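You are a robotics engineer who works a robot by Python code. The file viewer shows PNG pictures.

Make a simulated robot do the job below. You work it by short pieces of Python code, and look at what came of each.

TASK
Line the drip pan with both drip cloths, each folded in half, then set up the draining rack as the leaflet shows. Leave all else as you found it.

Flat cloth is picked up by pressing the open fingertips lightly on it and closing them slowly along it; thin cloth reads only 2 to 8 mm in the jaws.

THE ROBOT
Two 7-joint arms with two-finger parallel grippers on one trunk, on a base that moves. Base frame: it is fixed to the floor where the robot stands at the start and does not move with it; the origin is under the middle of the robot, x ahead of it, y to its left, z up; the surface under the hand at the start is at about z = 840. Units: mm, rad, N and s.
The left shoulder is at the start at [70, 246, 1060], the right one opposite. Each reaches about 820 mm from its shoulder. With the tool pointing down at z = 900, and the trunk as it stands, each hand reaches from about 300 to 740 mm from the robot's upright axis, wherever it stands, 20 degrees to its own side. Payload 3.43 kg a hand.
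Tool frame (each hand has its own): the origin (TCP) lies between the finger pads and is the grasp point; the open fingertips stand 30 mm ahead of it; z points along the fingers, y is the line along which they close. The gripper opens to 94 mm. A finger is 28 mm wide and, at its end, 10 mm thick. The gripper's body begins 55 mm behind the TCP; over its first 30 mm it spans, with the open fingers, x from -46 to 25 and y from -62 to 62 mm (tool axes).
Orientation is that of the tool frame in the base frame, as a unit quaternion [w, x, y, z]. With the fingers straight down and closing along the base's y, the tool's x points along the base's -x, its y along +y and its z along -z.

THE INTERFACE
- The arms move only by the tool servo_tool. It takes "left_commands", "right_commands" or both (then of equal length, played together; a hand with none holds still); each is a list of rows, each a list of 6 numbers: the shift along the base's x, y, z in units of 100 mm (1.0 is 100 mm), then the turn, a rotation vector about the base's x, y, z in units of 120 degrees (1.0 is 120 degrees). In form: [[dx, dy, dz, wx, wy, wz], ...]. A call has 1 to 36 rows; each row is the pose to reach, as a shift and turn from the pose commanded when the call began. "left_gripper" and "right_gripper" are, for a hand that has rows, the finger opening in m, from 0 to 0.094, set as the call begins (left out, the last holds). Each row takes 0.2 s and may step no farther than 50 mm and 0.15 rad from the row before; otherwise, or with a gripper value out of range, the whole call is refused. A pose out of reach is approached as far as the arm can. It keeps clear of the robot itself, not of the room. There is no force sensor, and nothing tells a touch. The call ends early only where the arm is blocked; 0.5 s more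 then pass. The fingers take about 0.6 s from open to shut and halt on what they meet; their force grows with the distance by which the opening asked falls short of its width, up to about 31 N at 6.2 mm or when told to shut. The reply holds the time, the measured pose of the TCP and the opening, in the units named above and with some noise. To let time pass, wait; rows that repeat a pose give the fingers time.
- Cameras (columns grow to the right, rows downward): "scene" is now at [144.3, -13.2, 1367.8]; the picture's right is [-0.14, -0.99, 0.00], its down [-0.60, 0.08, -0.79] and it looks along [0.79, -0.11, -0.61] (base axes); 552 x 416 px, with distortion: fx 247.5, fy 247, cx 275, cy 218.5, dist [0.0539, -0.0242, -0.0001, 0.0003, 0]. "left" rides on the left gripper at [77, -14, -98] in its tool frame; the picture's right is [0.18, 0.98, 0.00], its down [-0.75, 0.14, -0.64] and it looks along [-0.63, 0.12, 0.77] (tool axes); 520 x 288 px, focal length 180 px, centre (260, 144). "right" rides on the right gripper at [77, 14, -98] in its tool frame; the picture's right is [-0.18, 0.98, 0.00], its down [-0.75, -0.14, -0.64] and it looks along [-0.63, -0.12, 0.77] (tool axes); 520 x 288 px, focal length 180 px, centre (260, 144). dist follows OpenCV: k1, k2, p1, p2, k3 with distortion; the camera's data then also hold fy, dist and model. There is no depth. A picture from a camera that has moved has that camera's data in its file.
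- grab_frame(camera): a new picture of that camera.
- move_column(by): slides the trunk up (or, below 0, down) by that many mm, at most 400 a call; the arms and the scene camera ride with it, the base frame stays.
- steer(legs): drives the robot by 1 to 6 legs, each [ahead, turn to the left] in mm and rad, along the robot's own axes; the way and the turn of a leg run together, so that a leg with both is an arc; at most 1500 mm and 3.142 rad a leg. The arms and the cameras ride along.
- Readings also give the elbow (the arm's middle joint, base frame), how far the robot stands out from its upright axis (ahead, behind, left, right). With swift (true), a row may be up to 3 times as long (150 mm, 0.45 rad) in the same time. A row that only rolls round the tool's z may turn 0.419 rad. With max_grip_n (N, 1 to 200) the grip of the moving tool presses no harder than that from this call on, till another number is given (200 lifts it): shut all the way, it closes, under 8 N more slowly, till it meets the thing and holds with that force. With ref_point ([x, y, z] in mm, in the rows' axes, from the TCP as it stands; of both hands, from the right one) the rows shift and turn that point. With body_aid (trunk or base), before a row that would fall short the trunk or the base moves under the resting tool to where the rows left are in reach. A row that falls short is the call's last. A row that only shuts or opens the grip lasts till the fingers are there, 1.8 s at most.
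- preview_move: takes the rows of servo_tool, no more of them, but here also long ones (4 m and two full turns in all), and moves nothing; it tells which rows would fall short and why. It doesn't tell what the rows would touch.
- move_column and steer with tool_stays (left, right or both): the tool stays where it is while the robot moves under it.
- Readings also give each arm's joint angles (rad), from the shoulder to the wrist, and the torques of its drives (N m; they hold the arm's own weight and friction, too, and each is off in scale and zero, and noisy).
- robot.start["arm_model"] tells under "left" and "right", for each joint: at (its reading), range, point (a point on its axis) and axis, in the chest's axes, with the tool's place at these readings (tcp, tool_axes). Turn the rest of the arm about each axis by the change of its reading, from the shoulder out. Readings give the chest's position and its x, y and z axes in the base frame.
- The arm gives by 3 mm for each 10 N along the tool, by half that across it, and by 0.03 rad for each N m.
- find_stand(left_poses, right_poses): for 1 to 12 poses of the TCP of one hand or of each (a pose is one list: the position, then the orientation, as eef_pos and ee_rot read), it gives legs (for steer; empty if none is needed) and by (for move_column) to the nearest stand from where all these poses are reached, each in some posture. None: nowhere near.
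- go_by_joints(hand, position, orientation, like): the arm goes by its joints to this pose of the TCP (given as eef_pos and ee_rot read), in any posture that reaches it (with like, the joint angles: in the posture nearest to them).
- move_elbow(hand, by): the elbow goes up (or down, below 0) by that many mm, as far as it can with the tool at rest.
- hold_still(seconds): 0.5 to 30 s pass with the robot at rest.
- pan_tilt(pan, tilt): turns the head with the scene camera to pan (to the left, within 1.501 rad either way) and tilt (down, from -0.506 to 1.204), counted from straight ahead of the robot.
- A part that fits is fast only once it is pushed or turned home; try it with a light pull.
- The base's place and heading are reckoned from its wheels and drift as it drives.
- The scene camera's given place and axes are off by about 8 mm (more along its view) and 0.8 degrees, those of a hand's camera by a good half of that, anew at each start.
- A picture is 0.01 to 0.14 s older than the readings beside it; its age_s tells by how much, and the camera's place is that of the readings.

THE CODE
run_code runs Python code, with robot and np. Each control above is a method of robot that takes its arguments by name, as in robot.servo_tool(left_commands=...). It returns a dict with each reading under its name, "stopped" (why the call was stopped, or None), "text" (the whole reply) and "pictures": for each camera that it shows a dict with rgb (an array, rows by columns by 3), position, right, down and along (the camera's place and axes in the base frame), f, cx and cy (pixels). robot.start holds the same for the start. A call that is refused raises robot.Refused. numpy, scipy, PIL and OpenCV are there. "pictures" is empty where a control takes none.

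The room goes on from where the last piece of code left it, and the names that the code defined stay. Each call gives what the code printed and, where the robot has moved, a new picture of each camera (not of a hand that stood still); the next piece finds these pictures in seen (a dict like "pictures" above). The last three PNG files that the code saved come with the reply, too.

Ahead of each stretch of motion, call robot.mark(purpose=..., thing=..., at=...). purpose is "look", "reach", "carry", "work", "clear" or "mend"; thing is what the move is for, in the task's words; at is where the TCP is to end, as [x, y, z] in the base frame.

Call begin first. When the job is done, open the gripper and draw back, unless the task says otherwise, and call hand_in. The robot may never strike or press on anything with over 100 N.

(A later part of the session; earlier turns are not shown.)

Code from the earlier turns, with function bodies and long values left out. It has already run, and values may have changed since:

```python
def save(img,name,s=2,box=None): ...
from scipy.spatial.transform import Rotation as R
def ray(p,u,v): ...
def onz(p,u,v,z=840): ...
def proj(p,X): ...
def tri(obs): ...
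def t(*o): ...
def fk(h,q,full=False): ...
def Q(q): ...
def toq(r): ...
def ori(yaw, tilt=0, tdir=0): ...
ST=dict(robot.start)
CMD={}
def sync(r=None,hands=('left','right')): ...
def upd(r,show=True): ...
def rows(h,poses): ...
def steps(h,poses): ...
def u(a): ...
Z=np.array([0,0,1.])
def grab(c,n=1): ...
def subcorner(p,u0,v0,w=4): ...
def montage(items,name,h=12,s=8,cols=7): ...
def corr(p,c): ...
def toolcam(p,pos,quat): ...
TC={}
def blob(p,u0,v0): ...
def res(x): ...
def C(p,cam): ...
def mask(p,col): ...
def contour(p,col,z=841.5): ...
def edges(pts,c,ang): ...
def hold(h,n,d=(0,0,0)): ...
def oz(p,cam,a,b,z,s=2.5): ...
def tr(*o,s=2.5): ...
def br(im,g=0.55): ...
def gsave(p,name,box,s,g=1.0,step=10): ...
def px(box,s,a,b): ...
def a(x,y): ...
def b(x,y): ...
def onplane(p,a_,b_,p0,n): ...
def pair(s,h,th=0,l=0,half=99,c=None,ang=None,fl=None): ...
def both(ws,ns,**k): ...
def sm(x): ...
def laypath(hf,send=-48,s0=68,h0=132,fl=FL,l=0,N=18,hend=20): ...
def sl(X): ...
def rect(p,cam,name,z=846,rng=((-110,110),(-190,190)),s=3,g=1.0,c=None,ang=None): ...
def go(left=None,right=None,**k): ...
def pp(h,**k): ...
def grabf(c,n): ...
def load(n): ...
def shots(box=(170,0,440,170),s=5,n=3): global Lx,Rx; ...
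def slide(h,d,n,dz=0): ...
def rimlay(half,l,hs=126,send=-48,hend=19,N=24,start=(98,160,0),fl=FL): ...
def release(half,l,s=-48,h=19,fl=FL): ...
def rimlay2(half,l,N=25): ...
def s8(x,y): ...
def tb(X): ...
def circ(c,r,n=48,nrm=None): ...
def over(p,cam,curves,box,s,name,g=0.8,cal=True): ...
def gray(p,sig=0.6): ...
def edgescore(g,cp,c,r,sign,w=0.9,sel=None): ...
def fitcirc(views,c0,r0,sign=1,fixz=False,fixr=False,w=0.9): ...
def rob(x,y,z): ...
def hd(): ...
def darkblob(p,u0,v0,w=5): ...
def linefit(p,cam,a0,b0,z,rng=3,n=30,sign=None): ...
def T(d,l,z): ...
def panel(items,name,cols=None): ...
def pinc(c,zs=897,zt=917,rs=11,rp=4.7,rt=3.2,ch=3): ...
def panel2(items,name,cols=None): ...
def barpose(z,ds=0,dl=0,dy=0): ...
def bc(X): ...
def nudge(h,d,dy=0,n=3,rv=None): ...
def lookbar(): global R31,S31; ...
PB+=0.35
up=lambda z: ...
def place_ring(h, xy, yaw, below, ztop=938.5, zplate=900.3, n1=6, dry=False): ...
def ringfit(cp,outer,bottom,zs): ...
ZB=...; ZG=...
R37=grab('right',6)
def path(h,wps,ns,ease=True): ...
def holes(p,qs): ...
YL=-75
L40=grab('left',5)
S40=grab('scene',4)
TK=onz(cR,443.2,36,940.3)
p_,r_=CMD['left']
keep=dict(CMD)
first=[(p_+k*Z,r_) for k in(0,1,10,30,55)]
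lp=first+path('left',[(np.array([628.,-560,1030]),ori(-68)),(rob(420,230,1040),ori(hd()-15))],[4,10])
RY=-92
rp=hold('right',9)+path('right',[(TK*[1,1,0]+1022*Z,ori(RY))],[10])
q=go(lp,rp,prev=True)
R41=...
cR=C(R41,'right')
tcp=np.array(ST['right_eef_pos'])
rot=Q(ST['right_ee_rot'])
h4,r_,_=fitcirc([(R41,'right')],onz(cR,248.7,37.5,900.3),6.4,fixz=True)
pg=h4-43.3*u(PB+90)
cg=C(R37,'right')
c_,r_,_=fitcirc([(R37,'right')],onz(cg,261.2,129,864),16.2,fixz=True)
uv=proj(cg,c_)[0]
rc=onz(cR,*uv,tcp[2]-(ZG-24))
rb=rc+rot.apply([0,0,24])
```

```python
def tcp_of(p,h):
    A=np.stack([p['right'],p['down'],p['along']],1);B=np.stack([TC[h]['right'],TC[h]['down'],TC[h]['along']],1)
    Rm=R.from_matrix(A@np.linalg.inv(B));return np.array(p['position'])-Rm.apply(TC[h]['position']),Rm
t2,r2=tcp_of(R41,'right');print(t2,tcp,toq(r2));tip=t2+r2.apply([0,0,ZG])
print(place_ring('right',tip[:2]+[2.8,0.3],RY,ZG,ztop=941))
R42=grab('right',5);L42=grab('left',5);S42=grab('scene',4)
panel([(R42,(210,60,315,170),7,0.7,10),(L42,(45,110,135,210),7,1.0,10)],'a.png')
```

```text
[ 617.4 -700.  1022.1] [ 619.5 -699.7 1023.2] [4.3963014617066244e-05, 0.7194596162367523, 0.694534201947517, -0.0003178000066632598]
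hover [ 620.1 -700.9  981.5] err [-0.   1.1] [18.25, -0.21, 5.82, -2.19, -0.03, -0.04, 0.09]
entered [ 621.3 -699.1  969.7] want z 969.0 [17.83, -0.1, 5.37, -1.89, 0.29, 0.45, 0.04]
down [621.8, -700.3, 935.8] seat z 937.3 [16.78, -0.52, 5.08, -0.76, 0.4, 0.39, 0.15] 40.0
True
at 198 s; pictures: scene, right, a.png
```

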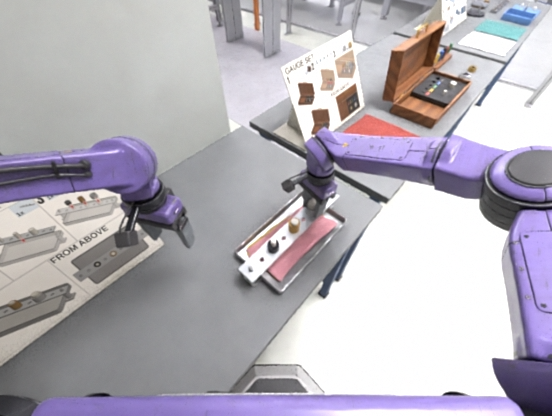

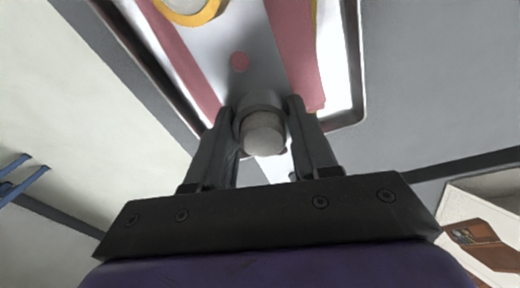

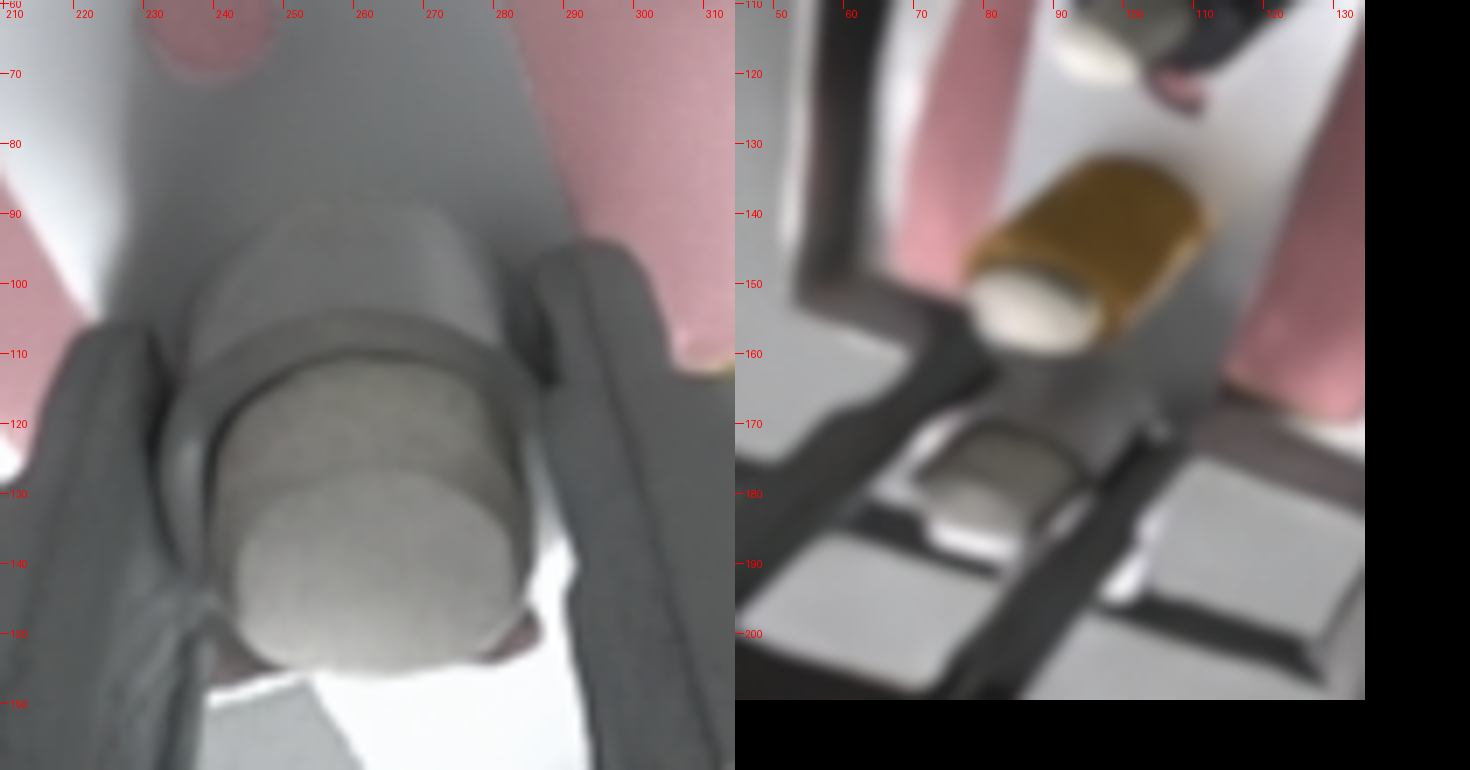

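```python
sync();p_,r_=CMD['right'];keep=dict(CMD)
first=[(p_+k*Z,r_) for k in(0,1,10,30,55)];CMD['right']=first[-1]
rp=first+path('right',[(np.array([585.,-700,1035]),ori(-88)),(rob(445,-195,1050),ori(-75))],[3,6]);CMD.update(keep)
q=go(right=rp,prev=True)
if 'every row' in q['text']:
    robot.mark(purpose='clear',thing='draining rack',at=[float(x) for x in rp[-1][0]])
    r=go(right=rp,gr=80)
    S43=grab('scene',8);L43=grab('left',6);R43=grab('right',6)
    gsave(S43,'a.png',(225,170,355,300),9,1.0);gsave(L43,'b.png',(40,0,220,210),6,1.0);gsave(R43,'c.png',(290,0,520,150),6,1.0)
```

```text
right max step [25.993, 0.038]
every row is in reach
t 201.9 stopped None base [226.3, -268.2, -0.645] chest [227.5, -266.2, 1199.2]
  left [698.6, -335.8, 1037.4] [-0.002, 0.437, 0.899, 0.001] gap 70.5 q [2.443, 0.944, 0.698, 2.157, -0.794, -1.471, 1.105] elb [676.1, -13.2, 1328.0]
  right [464.2, -690.7, 1050.2] [0.002, 0.61, 0.792, -0.001] gap 80.1 q [2.208, 0.888, 0.981, 2.037, 1.41, 1.602, -1.96] elb [145.0, -774.6, 1306.2]
at 202 s; pictures: scene, right, a.png, b.png, c.png
```

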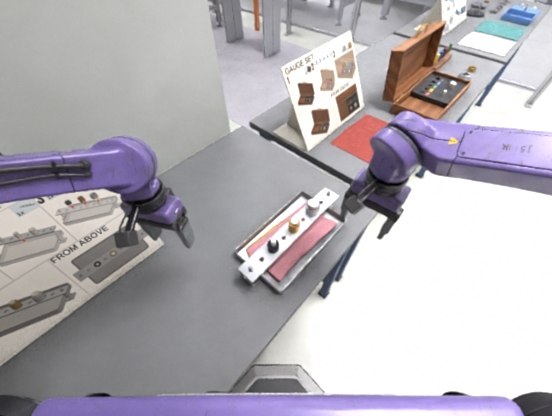

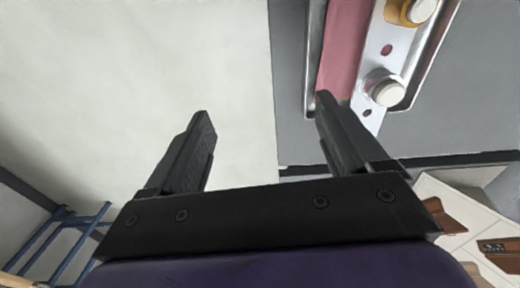

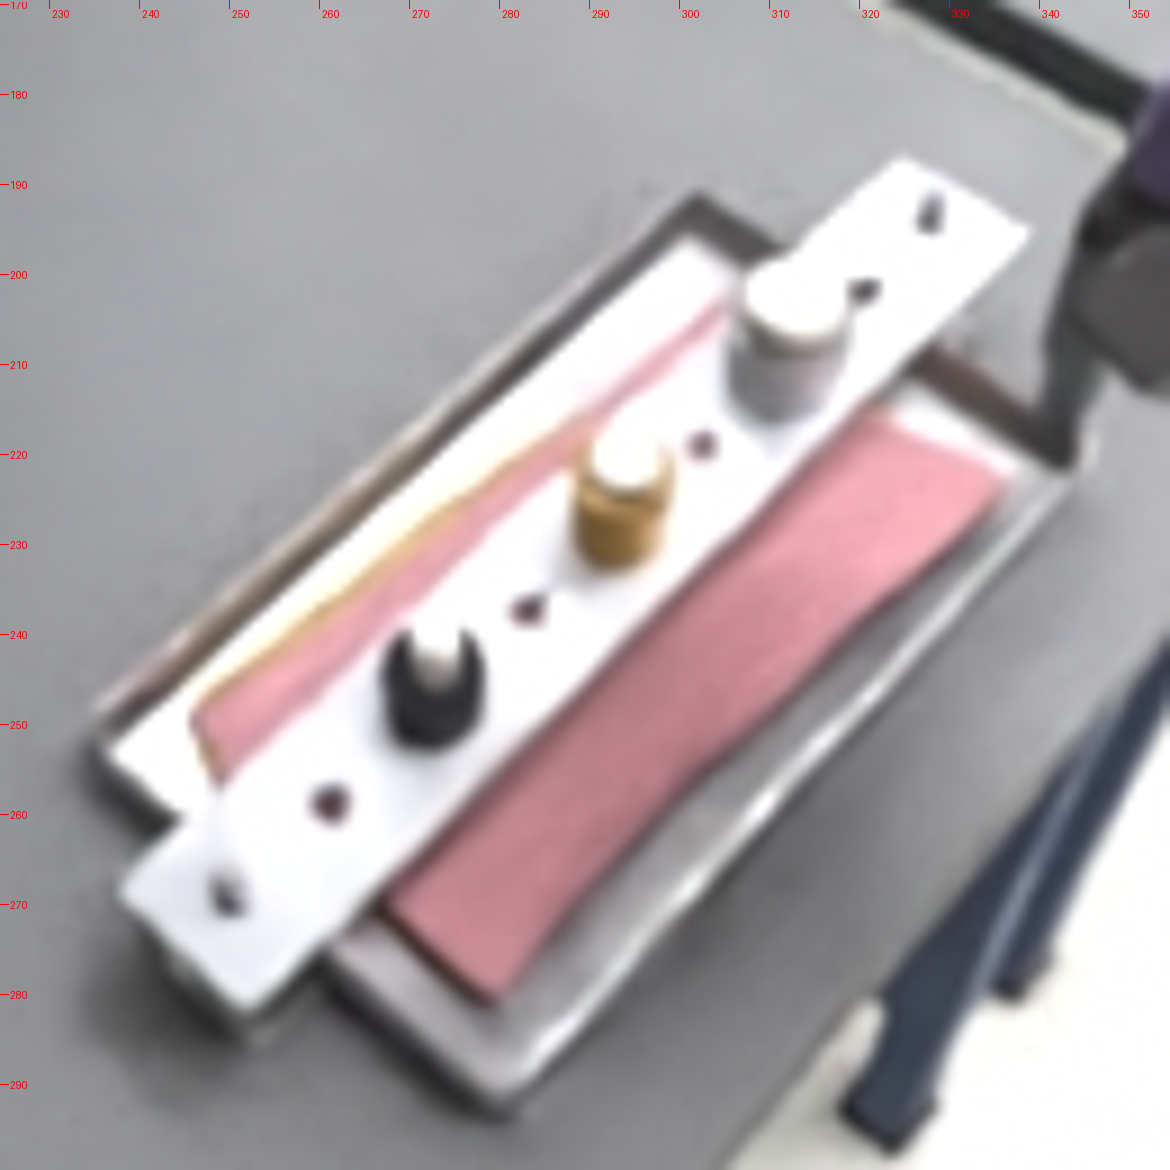

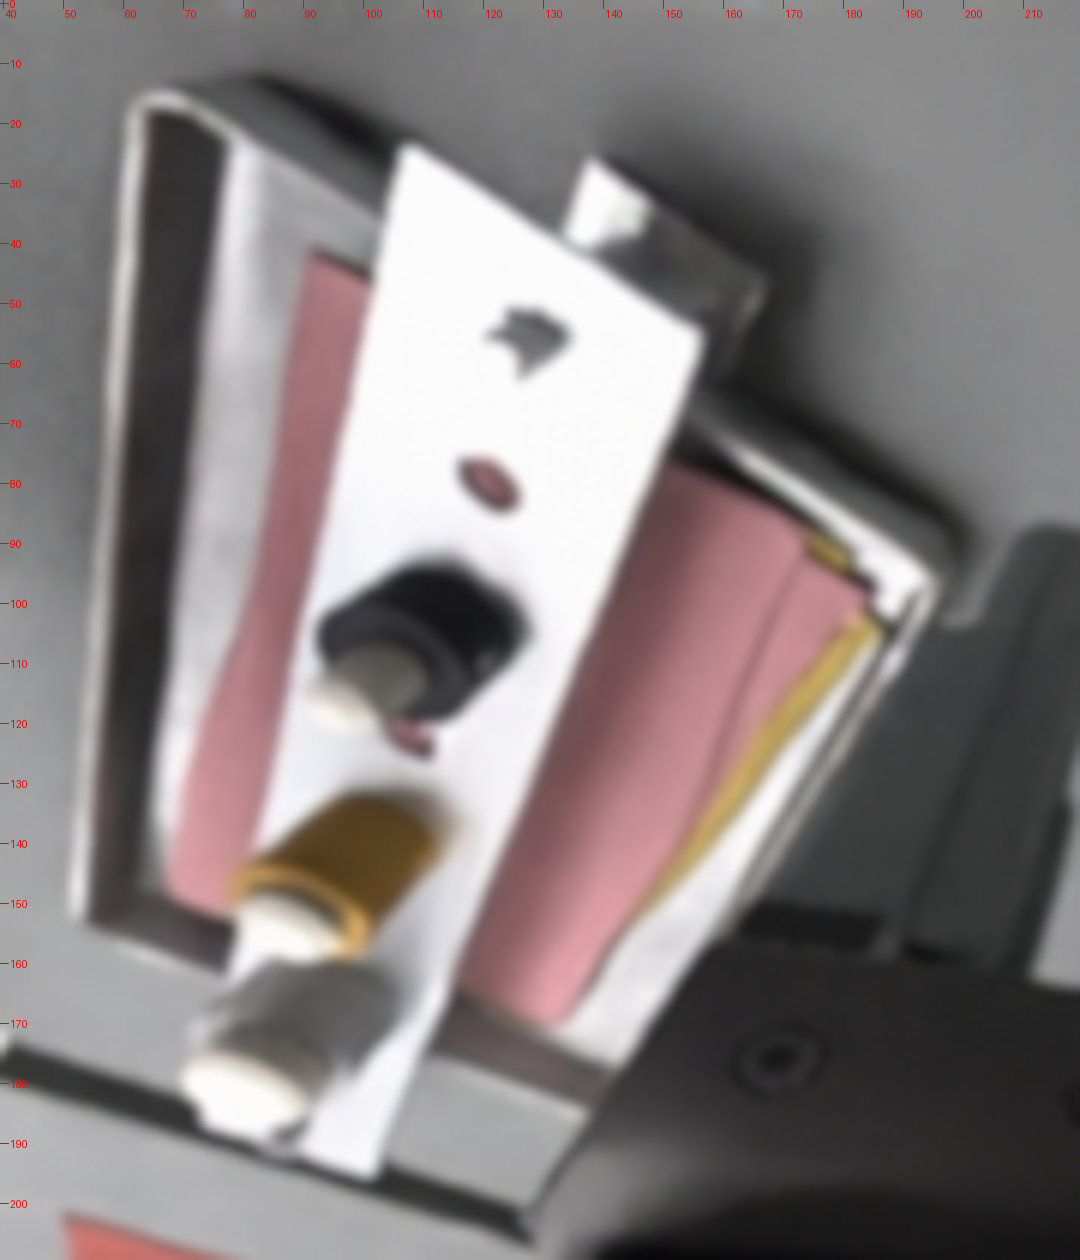

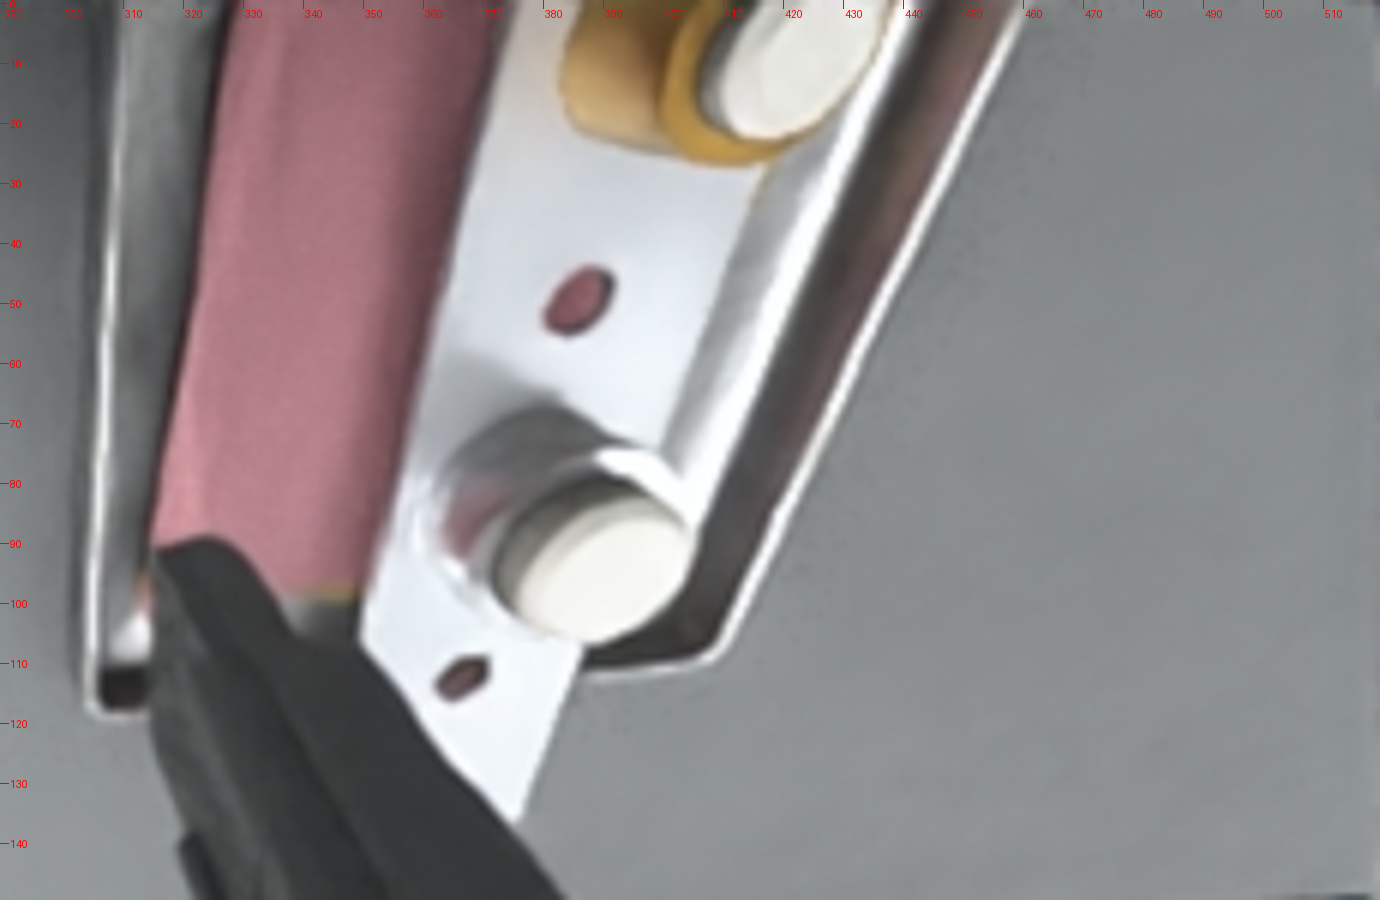

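Request:
hand_in()

```text
Handed in.
```

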